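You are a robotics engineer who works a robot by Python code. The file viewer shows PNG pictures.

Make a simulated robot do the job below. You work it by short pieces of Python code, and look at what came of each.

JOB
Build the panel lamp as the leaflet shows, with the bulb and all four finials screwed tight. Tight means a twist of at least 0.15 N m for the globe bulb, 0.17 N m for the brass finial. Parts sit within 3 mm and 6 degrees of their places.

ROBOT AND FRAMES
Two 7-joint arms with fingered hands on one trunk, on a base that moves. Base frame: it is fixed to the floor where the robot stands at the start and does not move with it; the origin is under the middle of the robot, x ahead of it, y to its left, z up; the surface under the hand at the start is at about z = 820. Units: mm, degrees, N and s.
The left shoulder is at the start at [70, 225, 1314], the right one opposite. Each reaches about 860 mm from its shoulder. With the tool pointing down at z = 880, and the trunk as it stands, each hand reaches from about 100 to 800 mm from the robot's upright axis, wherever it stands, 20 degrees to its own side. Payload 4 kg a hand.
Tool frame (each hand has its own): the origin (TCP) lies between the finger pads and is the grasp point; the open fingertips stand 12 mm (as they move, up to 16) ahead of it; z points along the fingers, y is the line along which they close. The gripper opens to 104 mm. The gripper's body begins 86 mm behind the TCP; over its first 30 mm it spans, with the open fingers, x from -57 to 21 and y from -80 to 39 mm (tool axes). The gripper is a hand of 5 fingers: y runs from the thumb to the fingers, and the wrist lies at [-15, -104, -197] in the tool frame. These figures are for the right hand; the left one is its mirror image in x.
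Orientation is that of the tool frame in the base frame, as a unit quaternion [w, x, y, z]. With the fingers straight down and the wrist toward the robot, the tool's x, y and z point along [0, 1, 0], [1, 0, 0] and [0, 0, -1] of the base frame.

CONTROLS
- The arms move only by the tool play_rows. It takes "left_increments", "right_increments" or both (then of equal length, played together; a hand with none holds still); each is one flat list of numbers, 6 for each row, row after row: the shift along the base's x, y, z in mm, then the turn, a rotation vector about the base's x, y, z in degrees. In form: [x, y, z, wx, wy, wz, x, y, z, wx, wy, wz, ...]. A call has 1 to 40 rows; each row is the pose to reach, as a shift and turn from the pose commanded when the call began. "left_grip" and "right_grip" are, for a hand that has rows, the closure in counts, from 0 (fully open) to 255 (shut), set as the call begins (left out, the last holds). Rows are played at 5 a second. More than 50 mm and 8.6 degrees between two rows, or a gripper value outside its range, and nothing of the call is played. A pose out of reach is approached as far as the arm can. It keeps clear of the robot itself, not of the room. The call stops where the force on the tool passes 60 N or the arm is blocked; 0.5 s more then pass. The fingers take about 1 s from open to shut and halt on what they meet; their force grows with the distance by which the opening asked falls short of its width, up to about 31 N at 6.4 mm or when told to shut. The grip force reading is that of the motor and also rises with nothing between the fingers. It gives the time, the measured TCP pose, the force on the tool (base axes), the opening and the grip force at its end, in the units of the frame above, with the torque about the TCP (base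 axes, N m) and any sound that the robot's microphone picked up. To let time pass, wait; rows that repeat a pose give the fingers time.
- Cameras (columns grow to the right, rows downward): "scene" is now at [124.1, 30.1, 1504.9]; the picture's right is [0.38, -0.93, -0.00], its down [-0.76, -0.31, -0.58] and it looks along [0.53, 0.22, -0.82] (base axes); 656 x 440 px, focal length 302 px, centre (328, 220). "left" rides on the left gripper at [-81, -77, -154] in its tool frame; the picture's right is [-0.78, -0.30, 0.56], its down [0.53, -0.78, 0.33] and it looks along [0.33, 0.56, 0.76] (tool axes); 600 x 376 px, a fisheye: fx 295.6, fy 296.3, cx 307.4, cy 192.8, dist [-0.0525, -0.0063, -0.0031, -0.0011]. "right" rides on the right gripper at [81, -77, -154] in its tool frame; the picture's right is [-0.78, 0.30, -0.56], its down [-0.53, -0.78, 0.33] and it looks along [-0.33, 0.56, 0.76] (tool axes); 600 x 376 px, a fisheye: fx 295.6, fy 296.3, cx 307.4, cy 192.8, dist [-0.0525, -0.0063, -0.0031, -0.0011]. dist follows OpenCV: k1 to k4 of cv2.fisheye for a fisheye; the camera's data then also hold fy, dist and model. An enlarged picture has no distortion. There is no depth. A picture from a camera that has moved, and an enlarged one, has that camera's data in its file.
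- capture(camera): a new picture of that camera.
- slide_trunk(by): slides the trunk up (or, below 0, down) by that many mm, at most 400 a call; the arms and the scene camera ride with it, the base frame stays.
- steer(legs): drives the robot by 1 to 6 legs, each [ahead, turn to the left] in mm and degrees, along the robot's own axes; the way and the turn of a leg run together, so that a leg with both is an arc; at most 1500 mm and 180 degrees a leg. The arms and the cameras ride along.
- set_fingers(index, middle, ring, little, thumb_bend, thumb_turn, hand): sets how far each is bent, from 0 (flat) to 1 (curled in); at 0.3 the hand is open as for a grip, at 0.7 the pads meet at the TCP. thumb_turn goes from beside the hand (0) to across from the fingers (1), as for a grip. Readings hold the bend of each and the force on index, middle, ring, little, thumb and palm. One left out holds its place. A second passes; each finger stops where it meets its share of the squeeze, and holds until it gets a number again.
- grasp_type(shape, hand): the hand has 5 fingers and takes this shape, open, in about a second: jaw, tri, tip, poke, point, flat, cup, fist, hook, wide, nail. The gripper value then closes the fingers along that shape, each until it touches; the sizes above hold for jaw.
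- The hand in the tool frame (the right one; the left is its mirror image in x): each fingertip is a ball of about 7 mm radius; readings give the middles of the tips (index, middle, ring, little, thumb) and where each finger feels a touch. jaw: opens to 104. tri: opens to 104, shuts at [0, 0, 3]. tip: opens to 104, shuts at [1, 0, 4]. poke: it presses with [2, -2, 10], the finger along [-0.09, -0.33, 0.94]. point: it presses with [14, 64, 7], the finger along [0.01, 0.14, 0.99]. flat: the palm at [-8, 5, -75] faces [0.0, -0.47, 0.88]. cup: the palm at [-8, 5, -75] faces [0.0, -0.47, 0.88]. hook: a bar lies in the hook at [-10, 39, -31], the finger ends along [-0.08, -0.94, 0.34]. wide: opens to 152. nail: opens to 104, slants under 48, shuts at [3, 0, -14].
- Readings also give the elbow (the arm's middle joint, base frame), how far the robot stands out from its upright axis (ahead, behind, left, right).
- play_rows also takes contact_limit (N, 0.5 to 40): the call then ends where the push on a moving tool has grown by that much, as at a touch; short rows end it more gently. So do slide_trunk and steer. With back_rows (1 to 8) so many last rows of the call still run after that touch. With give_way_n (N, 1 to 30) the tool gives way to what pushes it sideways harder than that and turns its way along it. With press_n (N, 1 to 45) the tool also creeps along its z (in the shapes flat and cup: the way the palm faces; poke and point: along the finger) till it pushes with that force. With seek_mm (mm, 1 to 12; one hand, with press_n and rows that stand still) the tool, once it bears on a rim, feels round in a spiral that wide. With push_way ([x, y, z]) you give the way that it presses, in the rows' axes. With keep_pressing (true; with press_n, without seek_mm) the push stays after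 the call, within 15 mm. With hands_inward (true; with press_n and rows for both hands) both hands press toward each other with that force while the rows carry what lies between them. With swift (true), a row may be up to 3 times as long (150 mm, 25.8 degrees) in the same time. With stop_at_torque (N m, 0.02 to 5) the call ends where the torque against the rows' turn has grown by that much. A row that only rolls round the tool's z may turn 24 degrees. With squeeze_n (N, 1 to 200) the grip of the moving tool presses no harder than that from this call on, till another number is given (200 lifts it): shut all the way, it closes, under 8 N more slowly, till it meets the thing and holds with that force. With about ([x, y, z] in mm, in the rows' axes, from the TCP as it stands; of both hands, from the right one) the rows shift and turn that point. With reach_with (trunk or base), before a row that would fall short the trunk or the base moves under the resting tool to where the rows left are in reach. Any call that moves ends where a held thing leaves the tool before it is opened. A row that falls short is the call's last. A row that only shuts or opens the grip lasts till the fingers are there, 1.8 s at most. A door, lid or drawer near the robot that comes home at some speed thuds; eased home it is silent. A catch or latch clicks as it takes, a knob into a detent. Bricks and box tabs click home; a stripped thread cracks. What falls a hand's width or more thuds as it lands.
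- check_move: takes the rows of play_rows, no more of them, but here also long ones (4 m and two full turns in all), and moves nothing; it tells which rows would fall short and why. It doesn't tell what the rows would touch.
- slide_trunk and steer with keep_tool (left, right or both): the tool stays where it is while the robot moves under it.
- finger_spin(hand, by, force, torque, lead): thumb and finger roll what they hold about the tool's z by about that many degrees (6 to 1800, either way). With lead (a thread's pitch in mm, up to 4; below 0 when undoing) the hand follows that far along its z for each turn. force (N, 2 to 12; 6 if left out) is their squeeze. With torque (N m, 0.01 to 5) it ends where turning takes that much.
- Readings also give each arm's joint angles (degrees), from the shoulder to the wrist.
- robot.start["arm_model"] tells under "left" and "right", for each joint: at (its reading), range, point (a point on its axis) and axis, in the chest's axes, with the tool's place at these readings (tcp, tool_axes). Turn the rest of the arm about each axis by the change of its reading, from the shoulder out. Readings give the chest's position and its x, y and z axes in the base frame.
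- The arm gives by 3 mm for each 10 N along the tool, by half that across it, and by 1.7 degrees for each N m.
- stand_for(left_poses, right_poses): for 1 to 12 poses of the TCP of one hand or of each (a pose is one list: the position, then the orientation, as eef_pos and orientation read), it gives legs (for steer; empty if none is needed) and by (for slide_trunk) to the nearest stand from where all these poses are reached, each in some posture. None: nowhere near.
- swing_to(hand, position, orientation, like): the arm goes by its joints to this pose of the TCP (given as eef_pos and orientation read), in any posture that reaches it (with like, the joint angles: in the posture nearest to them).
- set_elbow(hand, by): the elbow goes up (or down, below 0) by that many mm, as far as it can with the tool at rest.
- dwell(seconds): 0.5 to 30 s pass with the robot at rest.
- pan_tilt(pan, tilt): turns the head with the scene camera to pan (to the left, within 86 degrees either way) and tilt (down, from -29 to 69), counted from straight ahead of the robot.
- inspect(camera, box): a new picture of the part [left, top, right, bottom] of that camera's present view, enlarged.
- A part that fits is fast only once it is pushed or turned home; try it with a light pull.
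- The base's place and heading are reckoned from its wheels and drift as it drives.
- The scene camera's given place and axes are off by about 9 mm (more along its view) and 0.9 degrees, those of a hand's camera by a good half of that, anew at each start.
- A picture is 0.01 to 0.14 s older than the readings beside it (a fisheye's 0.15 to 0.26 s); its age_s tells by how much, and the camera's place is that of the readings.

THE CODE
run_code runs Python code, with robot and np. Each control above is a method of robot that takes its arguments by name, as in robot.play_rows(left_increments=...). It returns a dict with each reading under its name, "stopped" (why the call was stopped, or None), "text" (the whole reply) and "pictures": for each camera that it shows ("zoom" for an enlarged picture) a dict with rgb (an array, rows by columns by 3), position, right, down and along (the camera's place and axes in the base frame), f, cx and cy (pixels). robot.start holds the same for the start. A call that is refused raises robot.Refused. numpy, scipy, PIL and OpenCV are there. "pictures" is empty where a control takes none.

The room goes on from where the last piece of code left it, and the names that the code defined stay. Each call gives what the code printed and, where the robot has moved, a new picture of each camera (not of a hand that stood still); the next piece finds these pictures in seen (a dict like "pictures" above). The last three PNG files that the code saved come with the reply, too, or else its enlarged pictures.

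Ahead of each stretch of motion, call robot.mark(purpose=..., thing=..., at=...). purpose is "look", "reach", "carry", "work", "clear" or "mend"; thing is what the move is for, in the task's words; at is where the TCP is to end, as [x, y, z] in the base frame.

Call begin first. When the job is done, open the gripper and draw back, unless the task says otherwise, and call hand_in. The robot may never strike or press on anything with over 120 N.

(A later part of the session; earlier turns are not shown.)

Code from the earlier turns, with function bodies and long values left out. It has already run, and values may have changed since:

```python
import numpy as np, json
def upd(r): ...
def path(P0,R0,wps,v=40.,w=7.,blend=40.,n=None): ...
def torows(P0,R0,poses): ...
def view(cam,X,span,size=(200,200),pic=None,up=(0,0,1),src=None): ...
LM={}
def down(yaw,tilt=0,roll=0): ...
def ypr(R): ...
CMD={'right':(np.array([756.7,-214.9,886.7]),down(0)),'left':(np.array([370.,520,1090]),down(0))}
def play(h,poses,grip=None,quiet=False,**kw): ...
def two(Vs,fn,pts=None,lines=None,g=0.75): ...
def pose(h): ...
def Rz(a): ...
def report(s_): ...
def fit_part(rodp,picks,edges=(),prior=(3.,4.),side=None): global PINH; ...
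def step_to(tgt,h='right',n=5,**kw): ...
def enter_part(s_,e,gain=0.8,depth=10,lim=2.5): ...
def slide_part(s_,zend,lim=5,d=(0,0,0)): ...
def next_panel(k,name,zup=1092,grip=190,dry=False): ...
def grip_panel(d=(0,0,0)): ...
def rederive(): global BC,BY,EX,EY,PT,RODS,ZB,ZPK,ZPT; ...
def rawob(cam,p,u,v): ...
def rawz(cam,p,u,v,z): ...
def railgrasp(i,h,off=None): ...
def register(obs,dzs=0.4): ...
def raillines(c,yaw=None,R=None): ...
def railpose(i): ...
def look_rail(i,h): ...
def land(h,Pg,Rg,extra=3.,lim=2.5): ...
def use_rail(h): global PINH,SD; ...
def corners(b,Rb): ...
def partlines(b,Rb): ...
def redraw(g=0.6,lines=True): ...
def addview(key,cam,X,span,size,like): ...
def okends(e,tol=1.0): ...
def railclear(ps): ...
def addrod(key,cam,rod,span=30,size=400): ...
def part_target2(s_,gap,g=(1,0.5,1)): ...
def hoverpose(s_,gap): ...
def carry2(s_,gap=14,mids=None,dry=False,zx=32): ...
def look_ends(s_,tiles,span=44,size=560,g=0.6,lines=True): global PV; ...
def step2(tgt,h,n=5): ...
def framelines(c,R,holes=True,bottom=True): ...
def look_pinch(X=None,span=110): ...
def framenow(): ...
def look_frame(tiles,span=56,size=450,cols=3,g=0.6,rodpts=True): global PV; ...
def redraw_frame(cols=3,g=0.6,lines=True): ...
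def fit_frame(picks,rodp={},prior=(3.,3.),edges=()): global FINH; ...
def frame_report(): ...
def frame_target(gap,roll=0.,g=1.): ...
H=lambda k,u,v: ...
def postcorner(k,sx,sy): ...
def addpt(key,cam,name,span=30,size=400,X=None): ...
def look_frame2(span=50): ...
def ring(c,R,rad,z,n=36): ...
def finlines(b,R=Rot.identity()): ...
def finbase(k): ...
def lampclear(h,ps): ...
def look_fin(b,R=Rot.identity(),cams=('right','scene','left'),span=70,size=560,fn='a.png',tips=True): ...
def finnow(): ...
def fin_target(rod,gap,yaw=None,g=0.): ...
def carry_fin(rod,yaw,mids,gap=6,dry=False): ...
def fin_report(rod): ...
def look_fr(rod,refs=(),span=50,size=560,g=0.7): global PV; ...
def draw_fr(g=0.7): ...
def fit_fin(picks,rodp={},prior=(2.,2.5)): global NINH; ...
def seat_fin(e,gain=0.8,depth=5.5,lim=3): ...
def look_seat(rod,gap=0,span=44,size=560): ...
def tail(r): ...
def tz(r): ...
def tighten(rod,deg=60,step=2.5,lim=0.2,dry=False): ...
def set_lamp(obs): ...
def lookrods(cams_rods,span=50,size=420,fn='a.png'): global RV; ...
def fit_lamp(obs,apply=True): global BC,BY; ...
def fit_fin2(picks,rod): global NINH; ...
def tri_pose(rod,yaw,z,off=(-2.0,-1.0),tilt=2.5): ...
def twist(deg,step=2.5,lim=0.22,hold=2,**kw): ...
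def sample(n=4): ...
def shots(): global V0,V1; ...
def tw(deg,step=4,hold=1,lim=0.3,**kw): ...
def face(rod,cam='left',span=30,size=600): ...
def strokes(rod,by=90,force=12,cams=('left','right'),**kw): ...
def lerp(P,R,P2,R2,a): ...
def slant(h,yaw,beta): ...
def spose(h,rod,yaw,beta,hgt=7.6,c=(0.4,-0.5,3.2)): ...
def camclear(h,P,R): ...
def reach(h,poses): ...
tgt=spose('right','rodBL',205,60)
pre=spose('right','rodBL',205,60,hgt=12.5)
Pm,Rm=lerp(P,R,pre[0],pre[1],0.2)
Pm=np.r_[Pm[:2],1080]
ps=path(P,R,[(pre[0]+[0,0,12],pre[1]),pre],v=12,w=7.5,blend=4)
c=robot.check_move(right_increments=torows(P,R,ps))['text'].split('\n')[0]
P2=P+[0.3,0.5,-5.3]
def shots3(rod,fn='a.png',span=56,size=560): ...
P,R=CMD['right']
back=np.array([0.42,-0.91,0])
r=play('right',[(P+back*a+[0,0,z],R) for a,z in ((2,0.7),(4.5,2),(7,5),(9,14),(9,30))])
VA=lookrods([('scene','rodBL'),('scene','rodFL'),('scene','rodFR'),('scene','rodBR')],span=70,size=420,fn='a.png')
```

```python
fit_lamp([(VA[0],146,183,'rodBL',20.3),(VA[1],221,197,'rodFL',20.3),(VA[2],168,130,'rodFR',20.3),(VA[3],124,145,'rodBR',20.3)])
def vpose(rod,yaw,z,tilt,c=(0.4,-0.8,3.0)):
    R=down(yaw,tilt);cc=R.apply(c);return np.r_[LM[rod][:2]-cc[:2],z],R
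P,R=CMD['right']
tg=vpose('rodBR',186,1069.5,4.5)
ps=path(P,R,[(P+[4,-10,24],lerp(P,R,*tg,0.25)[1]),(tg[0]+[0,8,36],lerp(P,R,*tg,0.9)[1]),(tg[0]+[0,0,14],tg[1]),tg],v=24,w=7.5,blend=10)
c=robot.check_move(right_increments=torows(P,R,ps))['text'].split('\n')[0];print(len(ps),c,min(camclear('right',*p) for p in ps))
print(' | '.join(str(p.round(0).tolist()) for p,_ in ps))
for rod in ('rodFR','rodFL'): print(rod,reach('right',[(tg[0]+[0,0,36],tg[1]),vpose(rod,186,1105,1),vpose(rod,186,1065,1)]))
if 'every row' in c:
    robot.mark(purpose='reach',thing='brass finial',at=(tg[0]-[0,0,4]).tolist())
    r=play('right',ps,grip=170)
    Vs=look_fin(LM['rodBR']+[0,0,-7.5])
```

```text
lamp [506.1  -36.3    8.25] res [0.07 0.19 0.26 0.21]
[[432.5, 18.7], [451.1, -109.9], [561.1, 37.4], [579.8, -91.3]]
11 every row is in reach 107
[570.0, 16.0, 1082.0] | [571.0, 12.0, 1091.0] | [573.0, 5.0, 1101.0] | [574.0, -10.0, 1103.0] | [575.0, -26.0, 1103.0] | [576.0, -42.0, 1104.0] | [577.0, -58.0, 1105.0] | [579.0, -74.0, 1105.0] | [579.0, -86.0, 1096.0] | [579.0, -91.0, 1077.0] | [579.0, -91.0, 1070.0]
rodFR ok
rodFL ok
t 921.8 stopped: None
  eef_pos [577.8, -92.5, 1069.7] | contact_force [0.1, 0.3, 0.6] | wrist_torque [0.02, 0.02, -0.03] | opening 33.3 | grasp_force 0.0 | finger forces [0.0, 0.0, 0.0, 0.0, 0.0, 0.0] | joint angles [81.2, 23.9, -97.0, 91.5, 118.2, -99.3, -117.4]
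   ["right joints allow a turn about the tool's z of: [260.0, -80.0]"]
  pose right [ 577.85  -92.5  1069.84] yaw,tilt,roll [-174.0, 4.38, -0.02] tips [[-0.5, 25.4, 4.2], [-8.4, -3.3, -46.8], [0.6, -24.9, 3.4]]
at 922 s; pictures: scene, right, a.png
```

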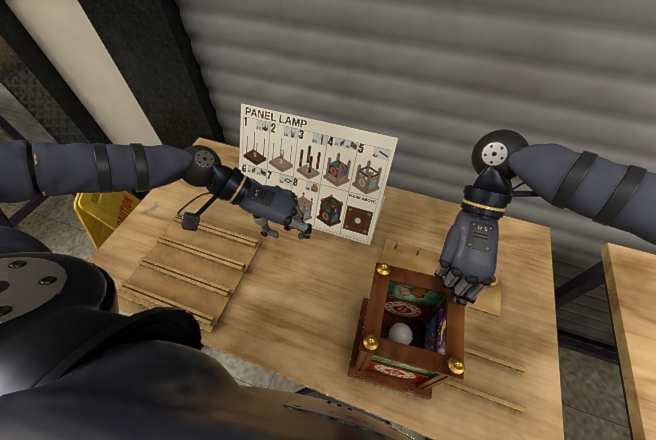

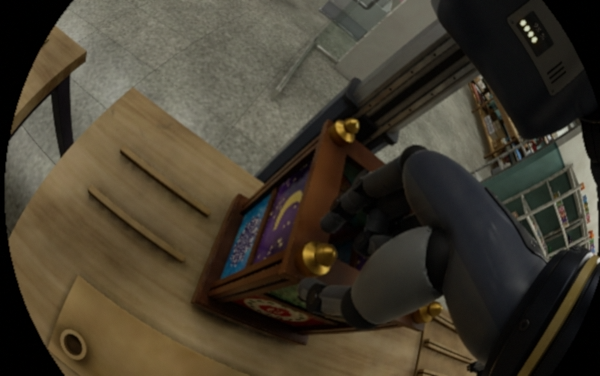

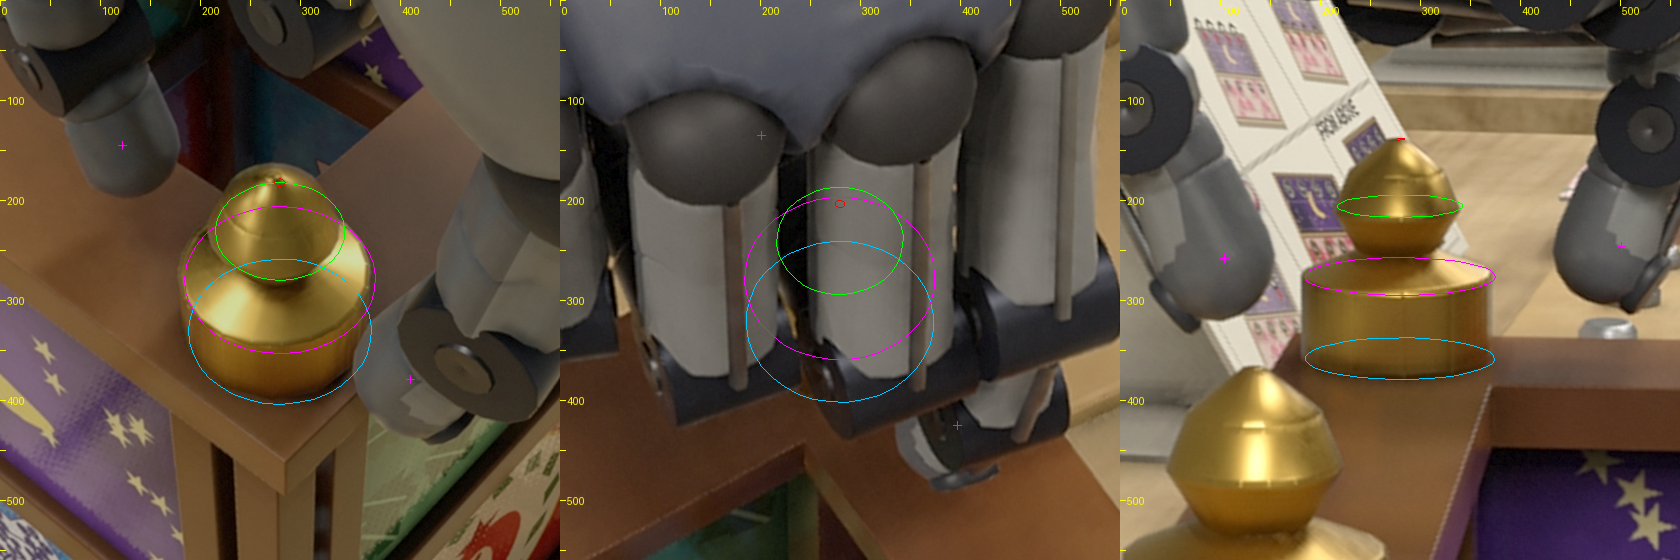

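```python
P,R=CMD['right'];P2=P+[1.8,0.9,-4.4];R2=down(186,3.5)
r=play('right',[(P+(P2-P)*np.array([a,a,b]),R2) for a,b in ((0.6,0.35),(1,0.8),(1,1))],contact_limit=2.5)
Vs=shots3('rodBR',fn='b.png')
if not r['stopped']:
    robot.mark(purpose='work',thing='brass finial',at=pose('right')[0].tolist())
    r=strokes('rodBR',by=135,force=10)
```

```text
t 922.6 stopped: None
  eef_pos [580.9, -90.5, 1064.8] | contact_force [-0.6, 0.9, 0.7] | wrist_torque [0.03, -0.01, 0.0] | opening 33.3 | grasp_force 0.0 | finger forces [0.0, 0.0, 0.1, 0.0, 0.1, 0.0] | joint angles [81.0, 23.8, -97.1, 91.6, 117.0, -98.6, -117.3]
   ["right joints allow a turn about the tool's z of: [260.0, -80.0]"]
  pose right [ 580.67  -90.37 1065.23] yaw,tilt,roll [-174.12, 3.31, 0.18] tips [[-0.5, 25.4, 4.2], [-8.4, -3.3, -46.8], [0.6, -24.9, 3.4]]
['fingers rolled: 0.0', 'strokes: 0', 'stopped: thumb and finger are shut, and hold nothing between them']
  pose right [ 579.82  -90.79 1064.81] yaw,tilt,roll [-174.1, 3.27, 0.16] tips [[0.9, 11.5, 4.2], [-7.8, -3.9, -58.6], [0.9, -13.3, 1.8]]
925.2 [0.07, -0.01, -0.04] [-2.8, 1.1, 3.6] 11.7
at 925 s; pictures: scene, right, b.png, a.png
```

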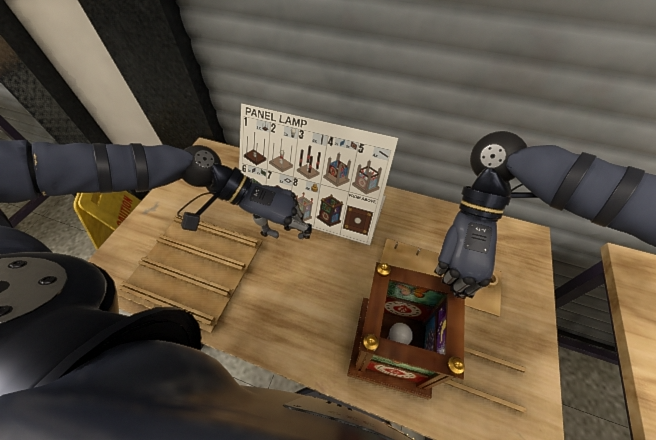

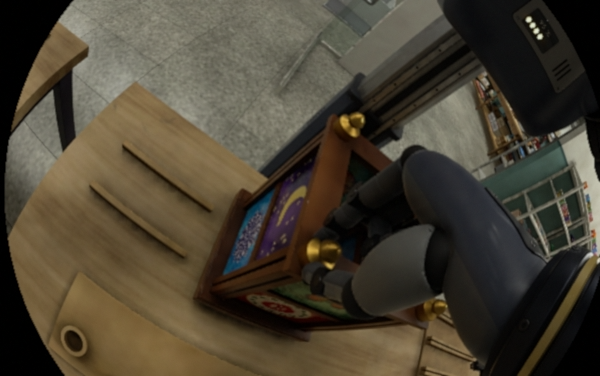

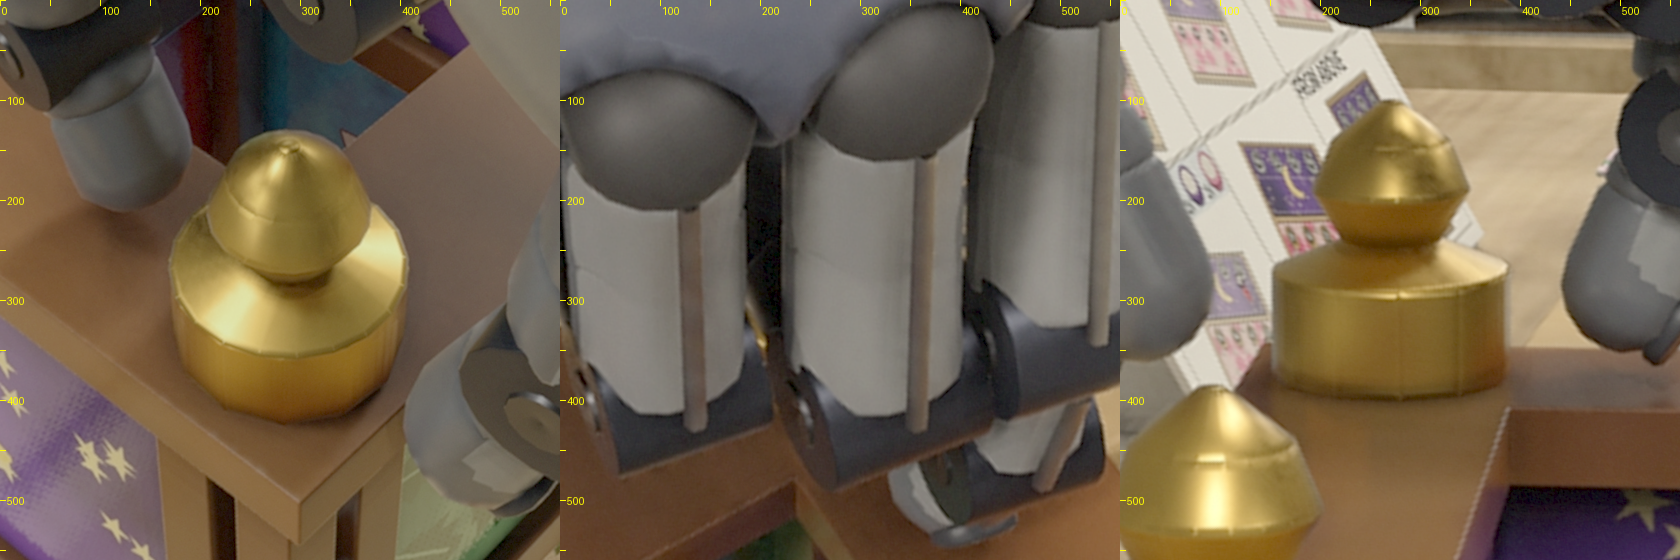

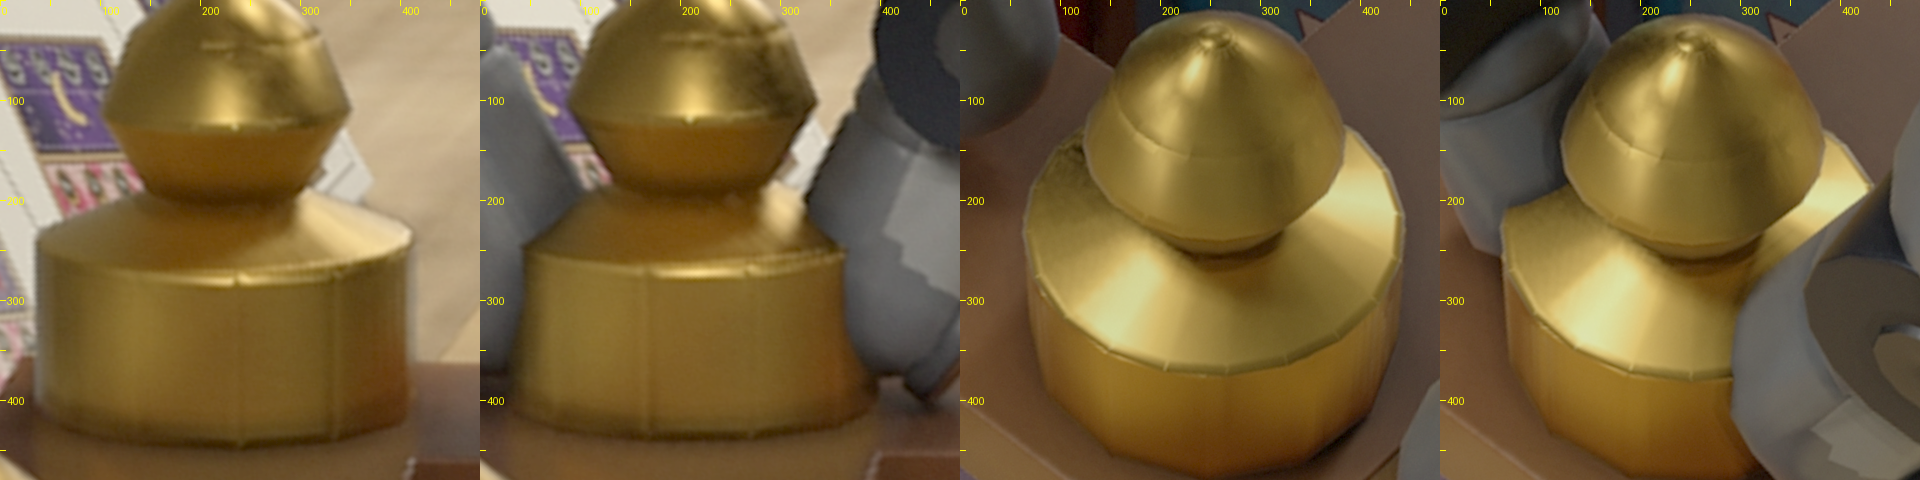

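```python
P,R=CMD['right']
robot.mark(purpose='mend',thing='brass finial',at=P.tolist())
r=play('right',[(P+[0,0,0.4],R)]*2,grip=180)
P,R=CMD['right']
r=play('right',[(P,R)]*4,grip=255,squeeze_n=6.5)
print(r.get('right_touch'),r.get('right_mean force'))
Vs=shots3('rodBR',fn='b.png')
if r['right_opening']>15.5 and min(r['right_finger forces'][0],r['right_finger forces'][4])>2:
    robot.mark(purpose='work',thing='brass finial',at=pose('right')[0].tolist())
    r=strokes('rodBR',by=180,force=10)
```

```text
t 927.6 stopped: None
  eef_pos [580.6, -90.1, 1065.0] | contact_force [0.3, -0.1, 0.2] | wrist_torque [-0.01, 0.01, -0.01] | opening 28.2 | grasp_force 0.0 | finger forces [0.0, 0.0, 0.0, 0.0, 0.0, 0.1] | joint angles [81.0, 23.8, -97.1, 91.7, 117.0, -98.6, -117.2]
   ["right joints allow a turn about the tool's z of: [260.0, -80.0]"]
  pose right [ 580.19  -90.5  1064.56] yaw,tilt,roll [-174.09, 3.32, 0.15] tips [[0.3, 21.8, 3.5], [-9.0, -4.0, -47.2], [-0.8, -22.4, 3.1]]
t 929.5 stopped: None
  eef_pos [580.6, -90.1, 1065.2] | contact_force [0.2, 0.2, -0.3] | wrist_torque [0.01, -0.01, -0.01] | opening 13.6 | grasp_force 6.2 | finger forces [5.2, 0.0, 0.0, 0.0, 4.9, 0.1] | joint angles [81.0, 23.8, -97.1, 91.7, 117.0, -98.6, -117.2]
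   ["right joints allow a turn about the tool's z of: [260.0, -80.0]"]
  pose right [ 580.22  -90.54 1064.74] yaw,tilt,roll [-174.09, 3.26, 0.19] tips [[0.2, 12.9, 3.9], [-7.3, -2.1, -55.7], [0.0, -14.0, 2.9]]
[[0.9, 10.8, 2.2], None, None, None, [0.2, -11.9, 2.7]] [-0.17, -0.07, 1.06]
at 930 s; pictures: scene, b.png
```

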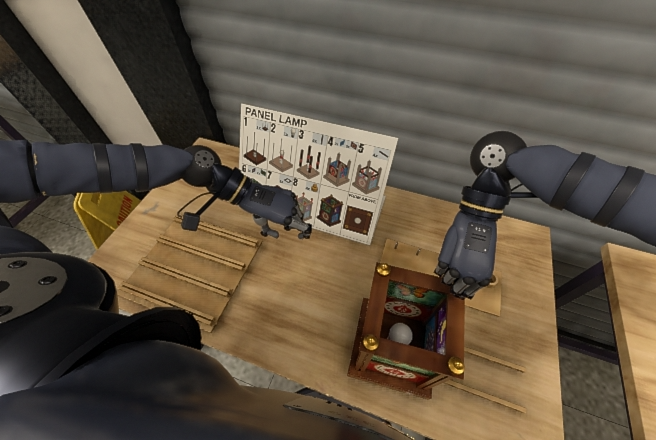

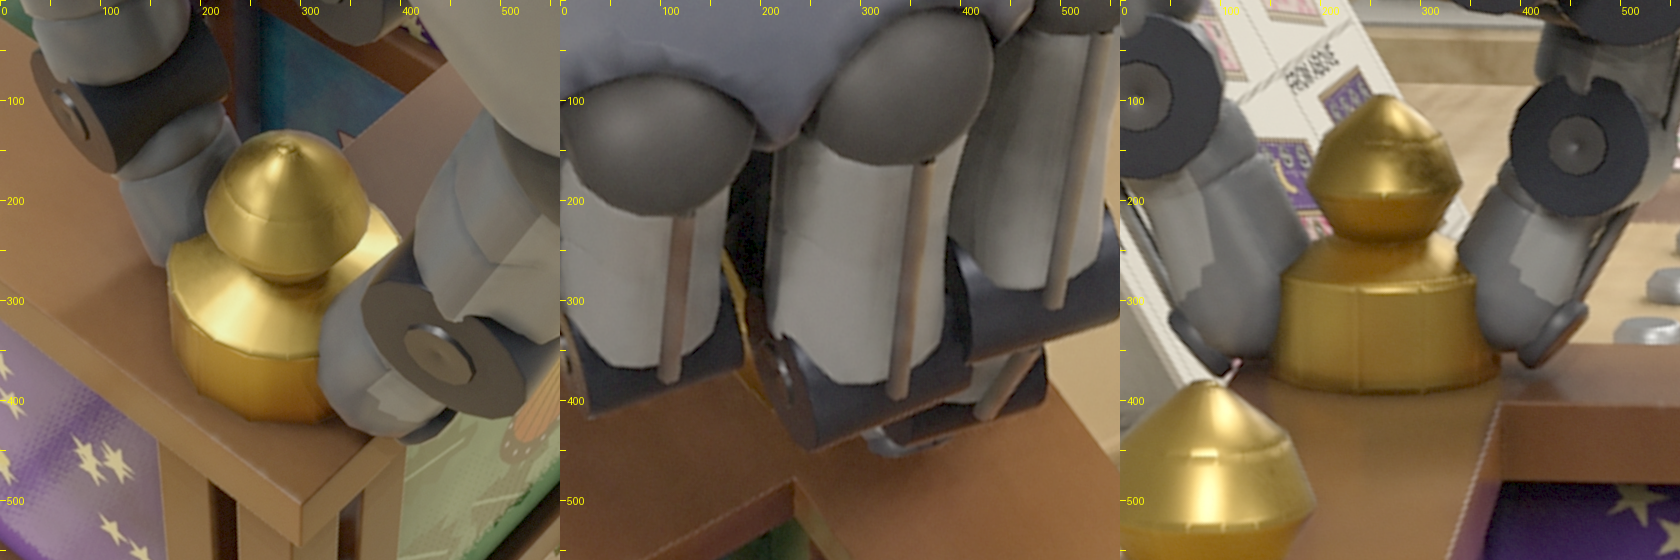

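```python
P,R=CMD['right']
robot.mark(purpose='mend',thing='brass finial',at=(P+[0,0,1.3]).tolist())
r=play('right',[(P+[0,0,0.6],R),(P+[0,0,1.4],R),(P+[0,0,1.4],R)],grip=180)
P,R=CMD['right']
r=play('right',[(P,R)]*4,grip=255,squeeze_n=6.5)
print(r.get('right_touch'),r.get('right_mean force'))
Vs=shots3('rodBR',fn='b.png')
```

```text
t 930.9 stopped: None
  eef_pos [580.7, -89.6, 1065.6] | contact_force [-0.5, 0.1, 0.7] | wrist_torque [-0.02, 0.03, 0.0] | opening 30.1 | grasp_force 0.1 | finger forces [0.0, 0.0, 0.0, 0.1, 0.0, 0.1] | joint angles [81.0, 23.8, -97.0, 91.7, 117.0, -98.6, -117.2]
   ["right joints allow a turn about the tool's z of: [260.0, -80.0]"]
  pose right [ 580.29  -89.59 1065.51] yaw,tilt,roll [-174.09, 3.35, 0.11] tips [[0.4, 21.9, 3.4], [-8.1, -2.5, -48.1], [-0.1, -23.2, 2.5]]
t 932.8 stopped: None
  eef_pos [580.7, -89.9, 1065.4] | contact_force [-1.1, 0.9, 0.8] | wrist_torque [0.02, 0.03, 0.03] | opening 18.0 | grasp_force 6.9 | finger forces [5.9, 0.0, 0.1, 0.1, 4.6, 0.0] | joint angles [81.0, 23.9, -97.0, 91.7, 117.0, -98.6, -117.2]
   ["right joints allow a turn about the tool's z of: [260.0, -80.0]"]
  pose right [ 580.3   -89.89 1065.36] yaw,tilt,roll [-174.09, 3.35, 0.11] tips [[0.1, 16.5, 3.4], [-7.8, -3.2, -56.7], [-0.3, -17.4, 2.5]]
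[[0.9, 12.0, 2.6], None, None, None, [0.3, -12.0, 0.7]] [-1.0, 0.6, -0.03]
at 933 s; pictures: scene, right, b.png
```

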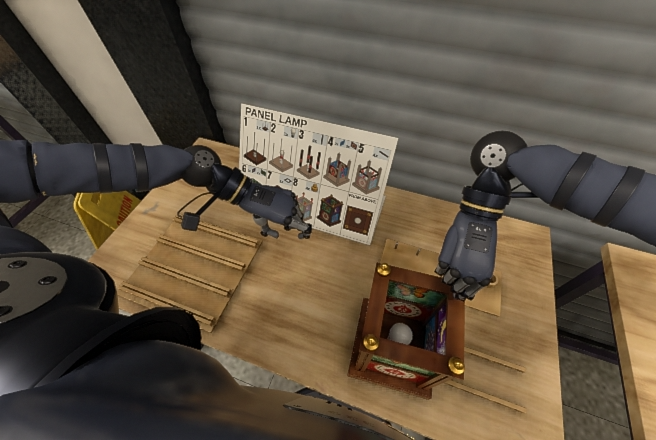

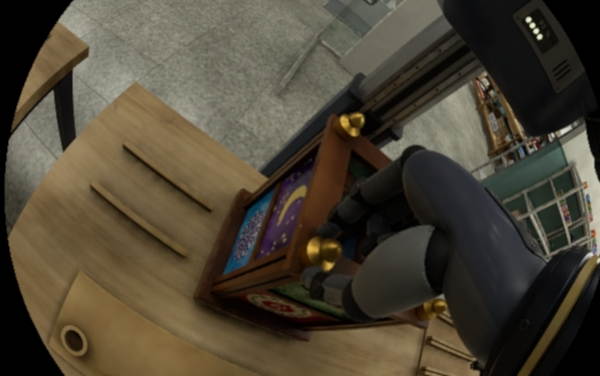

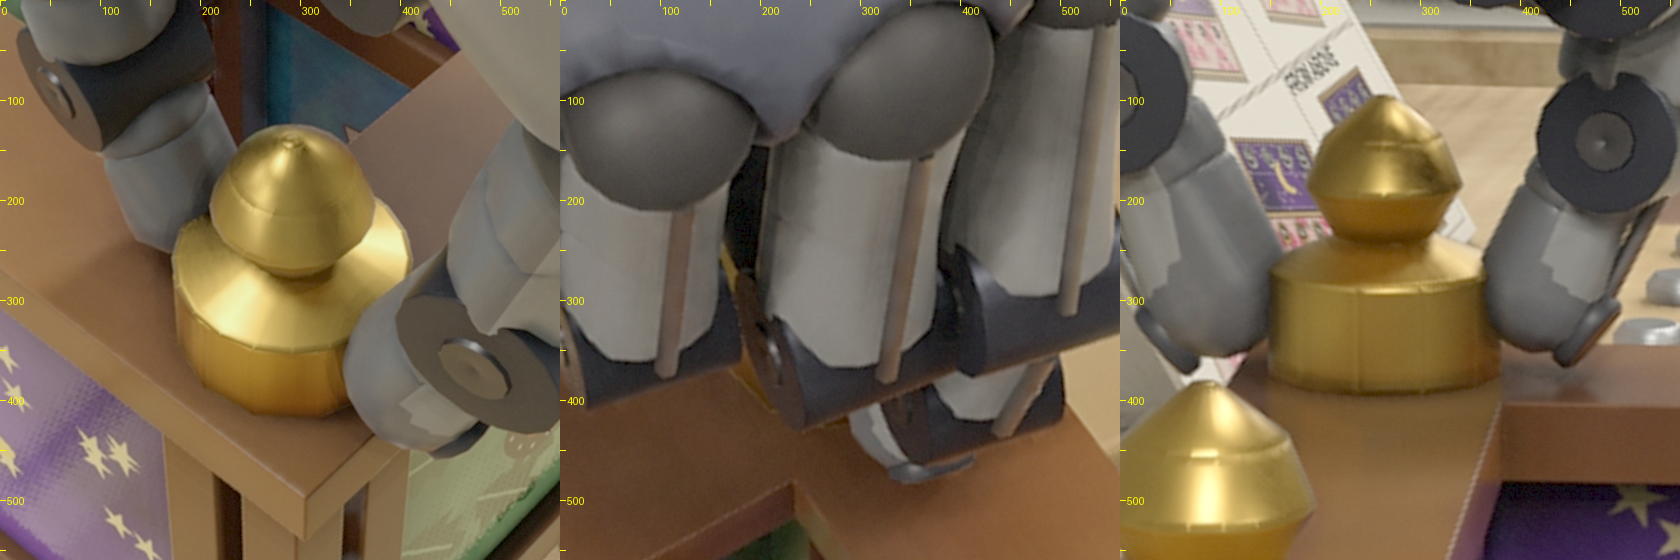

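```python
P,R=CMD['right']
robot.mark(purpose='work',thing='brass finial',at=(P+[0,0,0.9]).tolist())
r=play('right',[(P+[-0.2,0.2,0.9],R)])
r=strokes('rodBR',by=225,force=10)
```

```text
t 933.2 stopped: None
  eef_pos [580.7, -89.7, 1065.5] | contact_force [-1.6, 0.6, -0.2] | wrist_torque [0.0, -0.01, -0.01] | opening 18.0 | grasp_force 6.7 | finger forces [5.8, 0.0, 0.1, 0.1, 4.6, 0.0] | joint angles [81.0, 23.8, -97.0, 91.7, 117.0, -98.6, -117.1]
   ["right joints allow a turn about the tool's z of: [260.0, -80.0]"]
  pose right [ 580.26  -89.8  1065.35] yaw,tilt,roll [-174.11, 3.35, 0.2] tips [[0.1, 16.5, 3.4], [-8.2, -1.4, -57.9], [-0.3, -17.4, 2.5]]
['fingers rolled: 71.0', 'strokes: 2', 'stopped: it turns too hard, or the strokes slip, at about 0.13 N m']
  pose right [ 580.01  -90.   1066.56] yaw,tilt,roll [-174.09, 3.35, 0.26] tips [[-1.2, 21.4, 4.1], [-8.3, -2.0, -51.7], [1.5, -21.4, 2.9]]
938.2 [-0.02, -0.01, 0.0] [0.4, 0.4, 0.2] 26.7
at 938 s; pictures: scene, right, a.png
```

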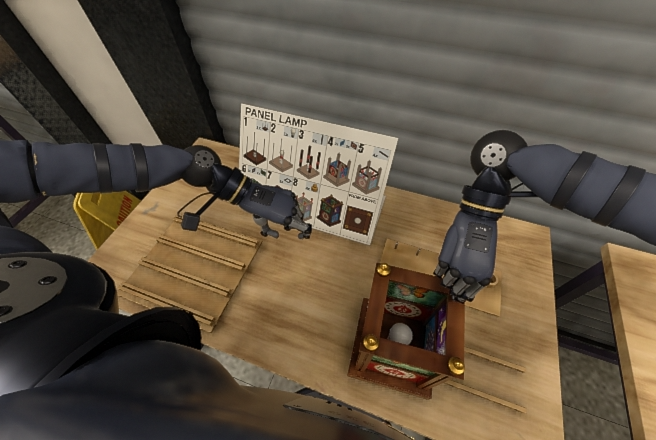

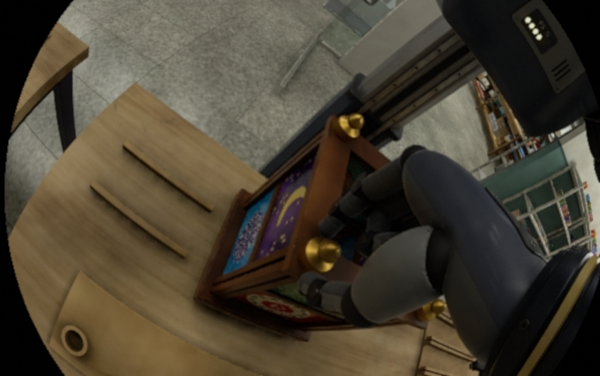

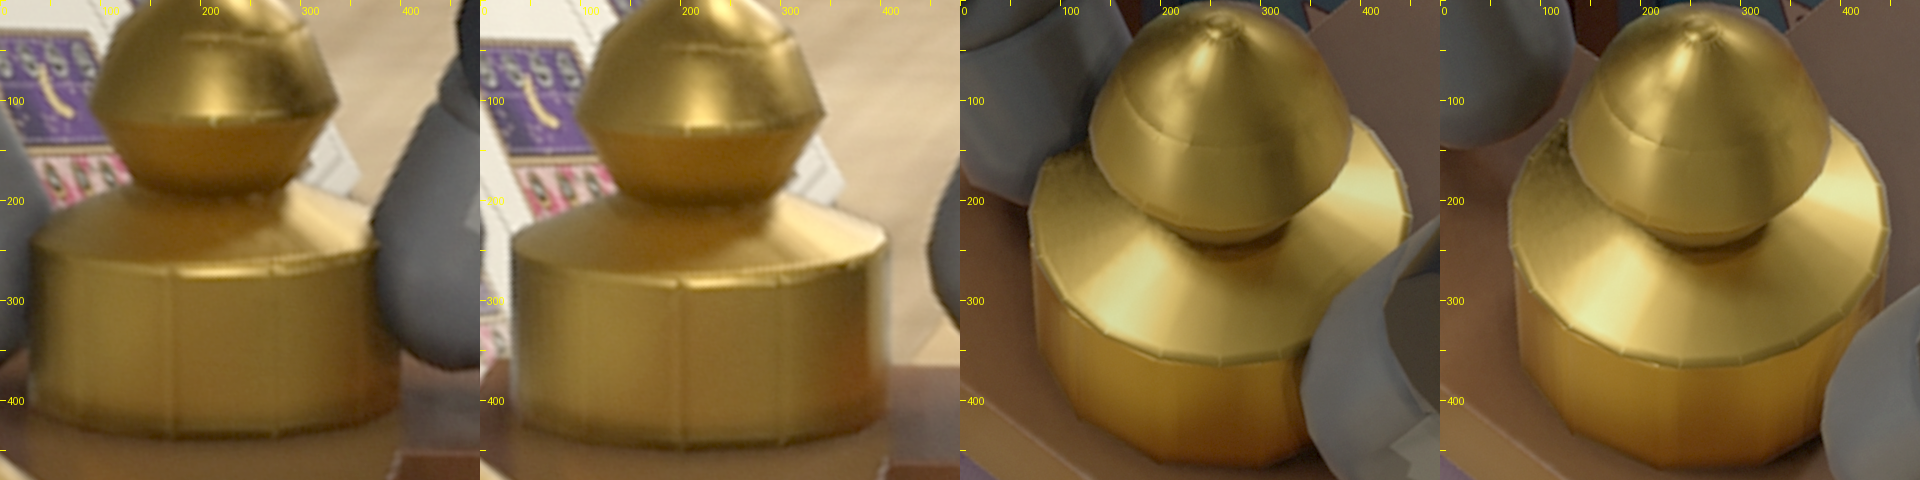

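```python
P,R=CMD['right']
B0=face('rodBR',size=480)
r=play('right',[(P,R)]*3,grip=255,squeeze_n=7)
print(r.get('right_touch'),r.get('right_mean force'))
if r['right_opening']>16:
    for k,(d,sq) in enumerate(((8,11),(8,12),(8,12))):
        r=tw(d,step=4,hold=1,lim=0.26,squeeze_n=sq)
        if r['right_opening']<14.5 or r['stopped'] or tz(r)>0.22 or min(r['right_finger forces'][0],r['right_finger forces'][4])<3: break
B1=face('rodBR',size=480)
two([B0,B1,view('left',LM['rodBR']+[0,0,2],56,(480,480)),face('rodBR','right',span=44,size=480)],'a.png',g=0.6)
```

```text
t 939.7 stopped: None
  eef_pos [580.3, -89.3, 1065.7] | contact_force [-0.4, 1.5, 0.5] | wrist_torque [0.0, 0.01, -0.02] | opening 19.9 | grasp_force 7.5 | finger forces [6.9, 0.1, 0.0, 0.1, 6.6, 0.0] | joint angles [81.0, 23.8, -97.0, 91.8, 117.1, -98.7, -117.0]
   ["right joints allow a turn about the tool's z of: [260.0, -80.0]"]
  pose right [ 579.78  -89.06 1065.72] yaw,tilt,roll [-174.16, 3.32, 0.13] tips [[0.5, 16.3, 4.2], [-8.2, -4.3, -55.6], [0.1, -17.5, 2.0]]
[[1.0, 11.6, 3.5], None, None, None, [0.8, -12.5, 3.0]] [-0.29, 0.32, 0.08]
t 940.8 yaw 178.2 T [0.01, 0.0, 0.06] F [-1.1, -0.4, -0.4] open 18.5 motor 5.2 N 5.4 0.1 4.5 tips [-0.5, 15.9, 4.0] [0.1, -17.5, 2.0] touch [[0.0, 11.6, 4.0], None, None, None, [-0.6, -12.2, 2.7]] None None
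t 941.9 yaw 170.1 T [0.0, 0.01, 0.05] F [-0.2, 2.3, 0.7] open 18.5 motor 10.5 N 9.9 0.0 9.3 tips [0.1, 14.7, 5.0] [-0.2, -16.5, 2.9] touch [[0.8, 11.1, 3.6], None, None, None, [0.5, -11.8, 1.9]] None None
t 942.6 yaw 162.2 T [0.01, 0.0, 0.06] F [0.5, 2.4, 1.2] open 17.8 motor 11.8 N 11.0 0.0 11.3 tips [0.5, 15.8, 3.3] [-2.5, -17.3, 2.8] touch [[1.2, 10.8, 2.9], None, None, None, [-0.7, -12.3, 1.2]] None None
at 943 s; pictures: scene, right, a.png
```

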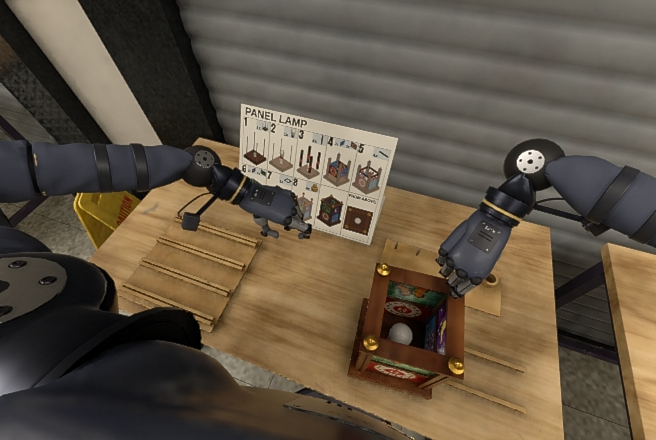

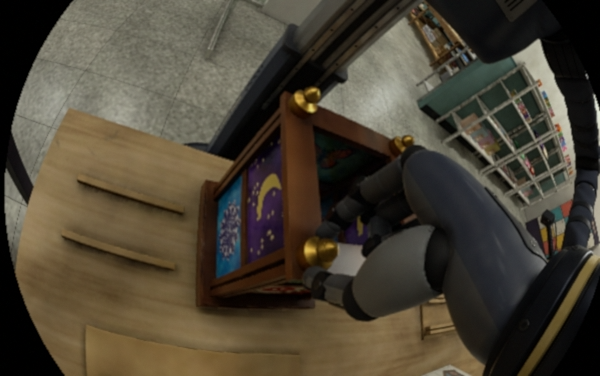

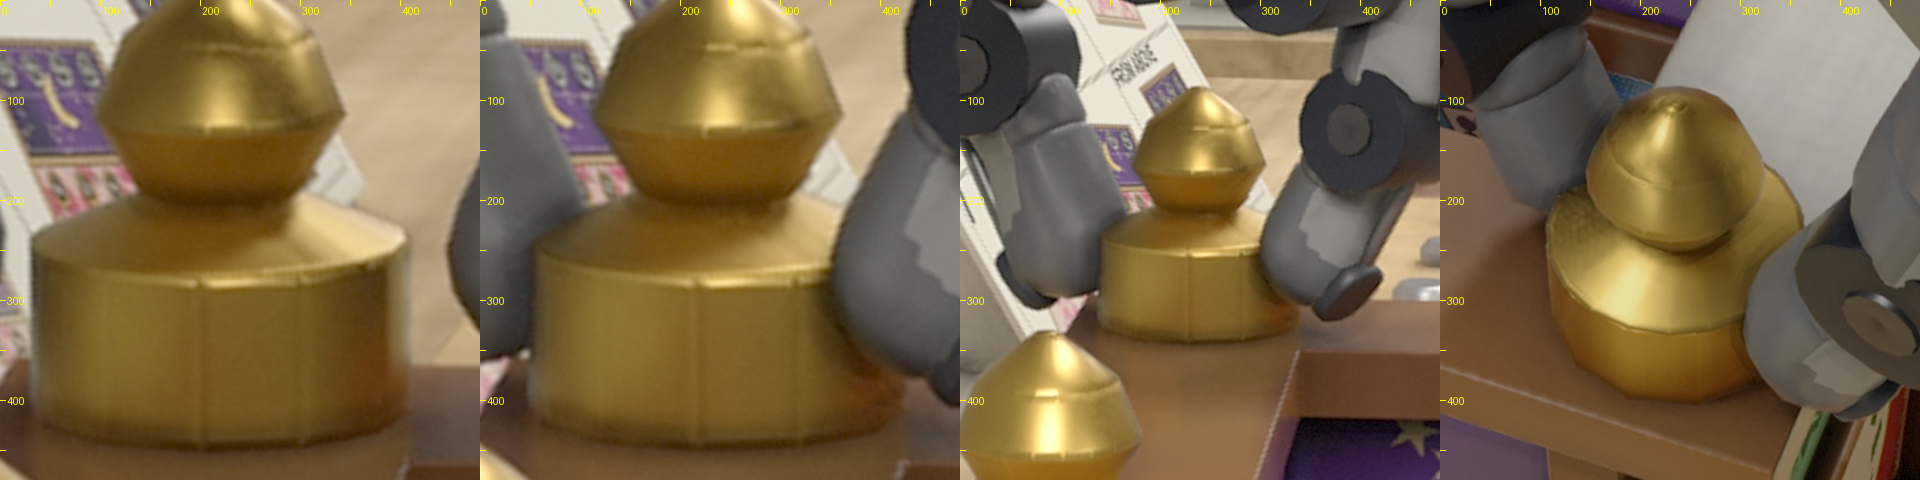

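```python
P,R=CMD['right'];print(P,ypr(R))
R2=down(212,2.3);P2=P+[-0.3,-0.8,0]
robot.mark(purpose='reach',thing='brass finial',at=P2.tolist())
ps=[(P,R)]+[lerp(P,R,P2,R2,a) for a in (0.06,0.22,0.38,0.54,0.7,0.86,1)]
r=play('right',ps,grip=178)
def side(rod,fn='a.png'):
    P,R=pose('right')
    Vr=view('right',P+R.apply([0,0,3]),50,(560,560));Vl=view('left',LM[rod]+[0,0,2],64,(560,560))
    two([Vr,Vl],fn,lines=finlines(P+R.apply([0.4,-0.6,10.5])),g=0.55);return Vr,Vl
Vr,Vl=side('rodBR')
```

```text
[ 580.01  -90.   1066.56] [161.91, 3.35, 0.26]
t 945.5 stopped: None
  eef_pos [580.3, -89.5, 1067.5] | contact_force [0.0, 0.2, -0.8] | wrist_torque [-0.01, -0.04, -0.01] | opening 30.5 | grasp_force 0.0 | finger forces [0.0, 0.1, 0.0, 0.1, 0.1, 0.0] | joint angles [86.2, 17.4, -104.3, 93.3, 112.8, -103.1, -135.9]
   ["right joints allow a turn about the tool's z of: [280.0, -50.0]"]
  pose right [ 579.9   -89.94 1067.56] yaw,tilt,roll [-147.57, 2.28, -0.37] tips [[0.4, 23.0, 4.4], [-9.1, -4.4, -47.8], [0.2, -23.2, 3.0]]
at 946 s; pictures: scene, right, a.png
```

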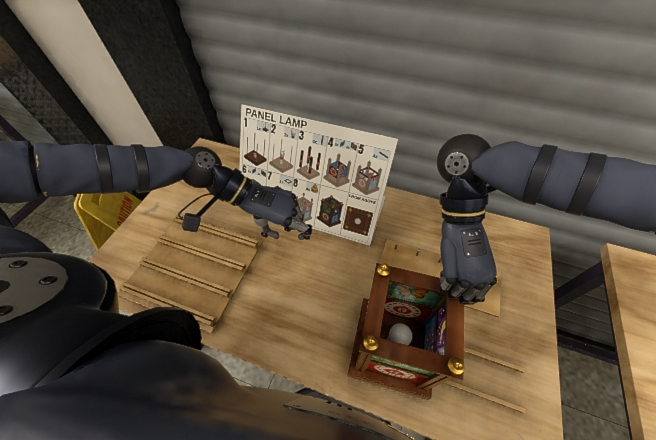

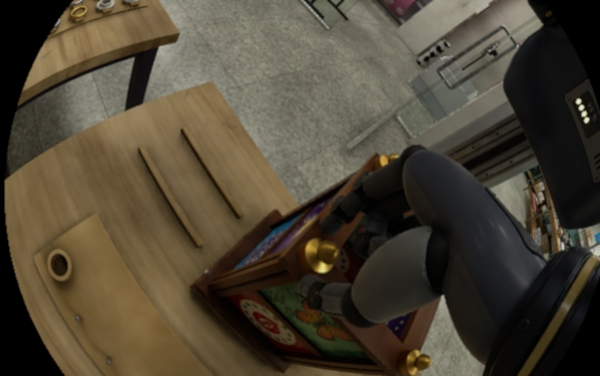

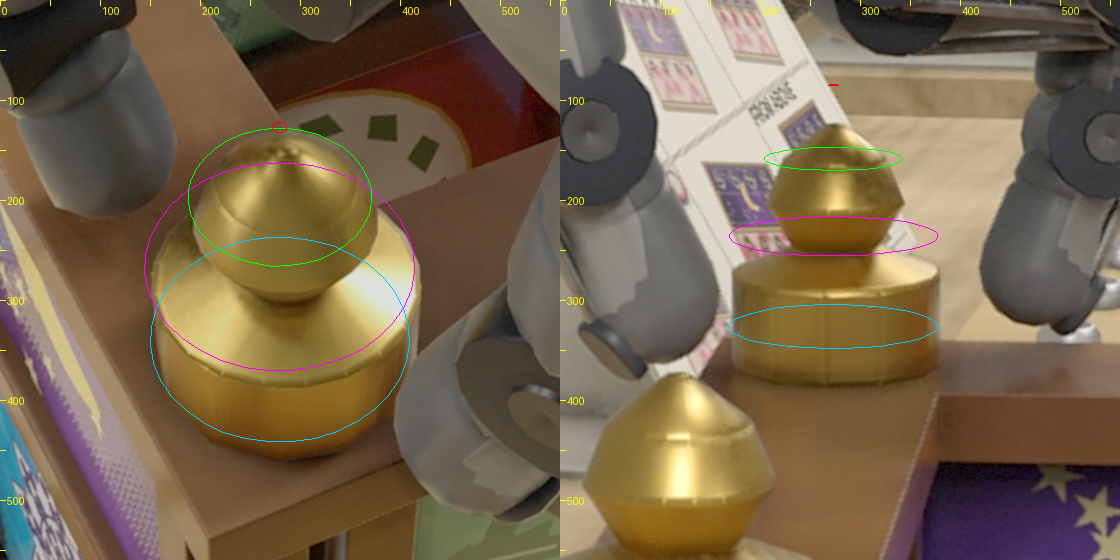

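```python
P,R=CMD['right'];R2=down(212,1.1);P2=P+[0.4,0.3,0.6]
r=play('right',[(P2,R2)]*5,grip=255,squeeze_n=7)
print(r.get('right_touch'),r.get('right_mean force'))
def brisk(rod,angles,sq,lim=0.24,cams=('left','right')):
    B0=[face(rod,c,size=480) for c in cams]
    P,R=CMD['right'];y0=ypr(pose('right')[1])[0]
    ps=[(P,Rz(-a)*R) for a in angles]
    c=robot.check_move(right_increments=torows(P,R,ps))['text'].split('\n')[0]
    if 'every row' not in c: print(c);return None
    robot.mark(purpose='work',thing='brass finial',at=pose('right')[0].tolist())
    r=play('right',ps,stop_at_torque=lim,squeeze_n=sq)
    print('turned',(y0-ypr(pose('right')[1])[0])%360,r.get('right_touch'))
    B1=[face(rod,c,size=480) for c in cams]
    two([B0[0],B1[0],B0[1],B1[1]],'a.png',g=0.6);return r
if r['right_opening']>16:
    r=brisk('rodBR',(0.2,0.4,0.6,0.8,23,46),15)
```

```text
t 947.0 stopped: None
  eef_pos [578.9, -90.9, 1067.3] | contact_force [-0.5, -0.8, -0.6] | wrist_torque [0.02, 0.02, 0.01] | opening 17.1 | grasp_force 6.9 | finger forces [7.7, 0.0, 0.0, 0.0, 6.6, 0.0] | joint angles [86.4, 17.9, -104.1, 94.5, 112.3, -102.5, -135.2]
   ["right joints allow a turn about the tool's z of: [280.0, -50.0]"]
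  pose right [ 578.84  -90.89 1067.61] yaw,tilt,roll [-147.75, 1.27, -0.25] tips [[0.3, 16.2, 4.7], [-8.8, -4.5, -52.8], [0.3, -17.5, 3.2]]
[[-0.2, 11.5, 4.1], None, None, None, [-0.4, -13.0, 3.2]] [-0.83, -0.2, -0.17]
t 948.8 stopped: None
  eef_pos [579.7, -91.0, 1068.1] | contact_force [-1.1, 1.5, 1.0] | wrist_torque [0.03, -0.07, 0.1] | opening 15.6 | grasp_force 14.7 | finger forces [15.6, 0.0, 0.1, 0.1, 15.9, 0.0] | joint angles [84.0, 30.0, -100.8, 96.3, 120.9, -84.8, -104.6]
   ["right joints allow a turn about the tool's z of: [230.0, -100.0]"]
  pose right [ 579.4   -90.67 1068.34] yaw,tilt,roll [166.17, 1.05, -0.02] tips [[2.7, 15.5, 4.8], [-8.7, -3.4, -58.1], [-4.5, -17.7, 1.5]]
turned 46.08000000000004 [[3.1, 11.1, 3.8], None, None, None, [-1.6, -11.2, 4.3]]
at 949 s; pictures: scene, right, a.png
```

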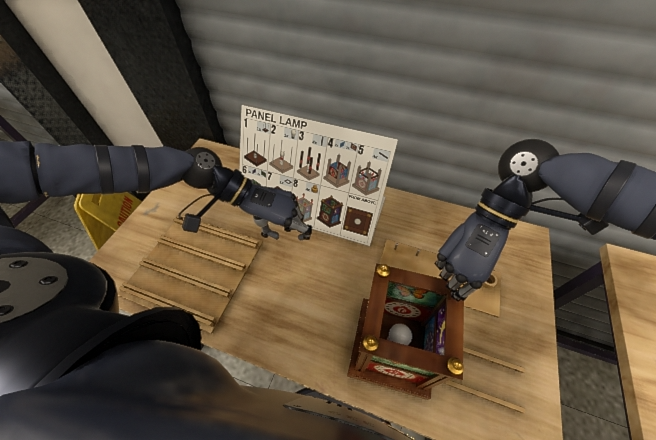

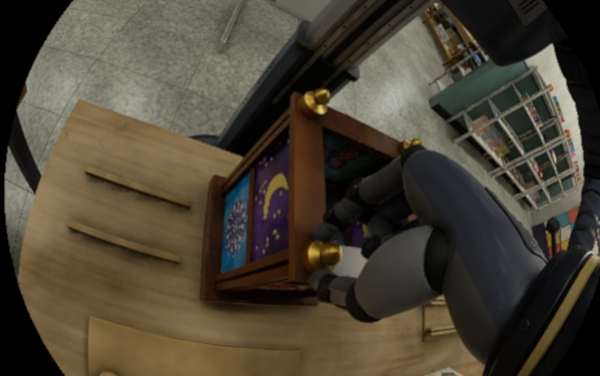

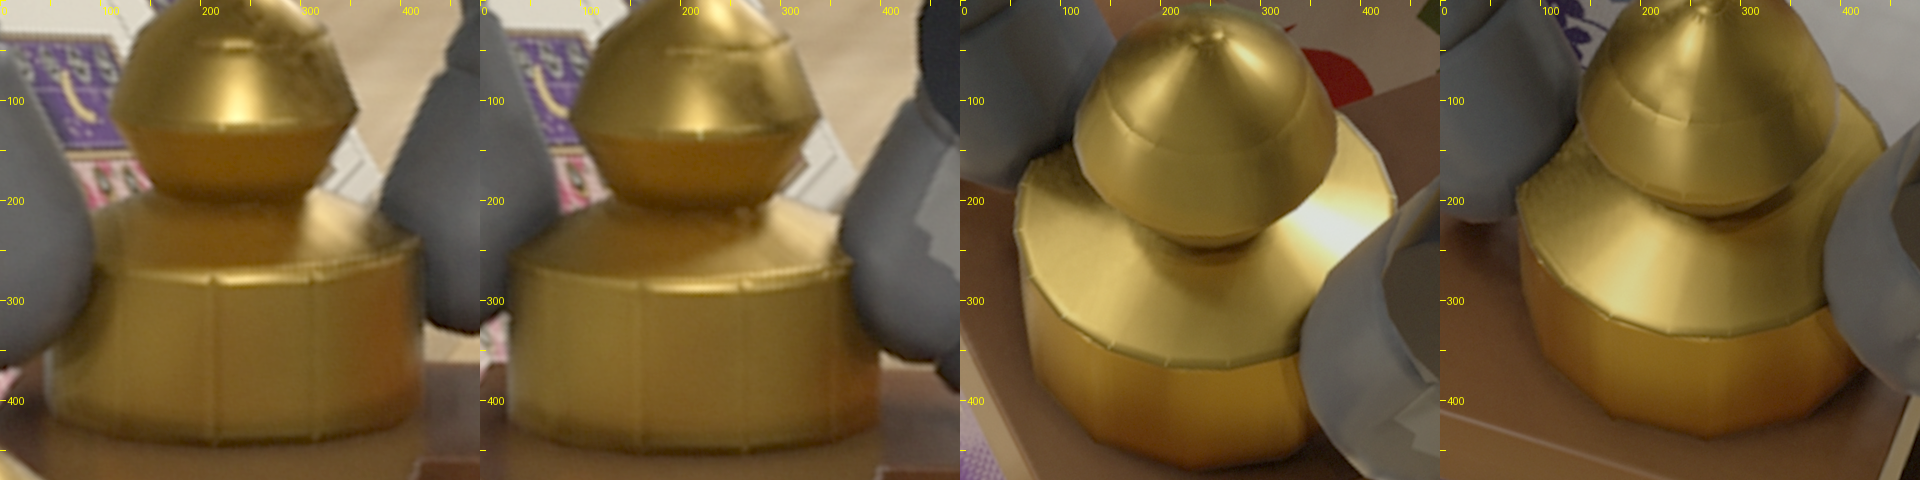

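```python
P,R=CMD['right'];print(P,ypr(R))
P2=P+R.apply([0.5,0,0])*[1,1,0]+[0,0,-0.3];R2=Rz(14)*R
robot.mark(purpose='reach',thing='brass finial',at=P2.tolist())
r=play('right',[(P,R),lerp(P,R,P2,R2,0.1),lerp(P,R,P2,R2,0.6),(P2,R2)],grip=182,quiet=True)
r=play('right',[(P2,R2)]*4,grip=255,squeeze_n=7)
print(r.get('right_touch'),r.get('right_mean force'))
Vr,Vl=side('rodBR',fn='b.png')
if r['right_opening']>16:
    r=brisk('rodBR',(0.2,0.4,0.6,12,35,58,76),12,lim=0.22)
```

```text
[ 580.11  -90.5  1067.16] [166.0, 1.1, 0.0]
t 952.4 stopped: None
  eef_pos [580.1, -91.6, 1067.7] | contact_force [-1.3, 0.3, 0.4] | wrist_torque [-0.04, -0.01, 0.0] | opening 19.8 | grasp_force 2.8 | finger forces [4.0, 0.1, 0.0, 0.0, 2.1, 0.0] | joint angles [83.9, 25.9, -100.8, 94.2, 118.8, -91.9, -114.2]
   ["right joints allow a turn about the tool's z of: [250.0, -80.0]"]
  pose right [ 579.52  -91.63 1067.61] yaw,tilt,roll [-179.78, 1.18, -0.21] tips [[0.1, 15.8, 4.1], [-8.2, -2.9, -56.0], [-0.1, -18.7, 3.4]]
[[-0.7, 10.9, 3.6], None, None, None, [0.3, -12.8, 3.2]] [-0.99, -0.23, -0.2]
t 954.3 stopped: None
  eef_pos [579.9, -90.0, 1071.3] | contact_force [-0.8, 1.3, 6.1] | wrist_torque [0.04, 0.03, -0.01] | opening 19.6 | grasp_force 10.0 | finger forces [11.6, 0.0, 0.0, 0.0, 9.9, 0.0] | joint angles [86.0, 49.2, -104.2, 115.5, 110.0, -47.1, -51.2]
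   ["right joints allow a turn about the tool's z of: [170.0, -160.0]"]
  pose right [ 579.19  -89.83 1070.89] yaw,tilt,roll [104.26, 1.44, -0.06] tips [[1.1, 10.6, 2.6], [-8.3, -3.5, -57.7], [1.3, -14.0, 1.6]]
turned 75.95999999999998 [[-0.6, 8.0, 5.1], None, None, None, [0.0, -11.3, 3.7]]
at 954 s; pictures: scene, right, b.png, a.png
```

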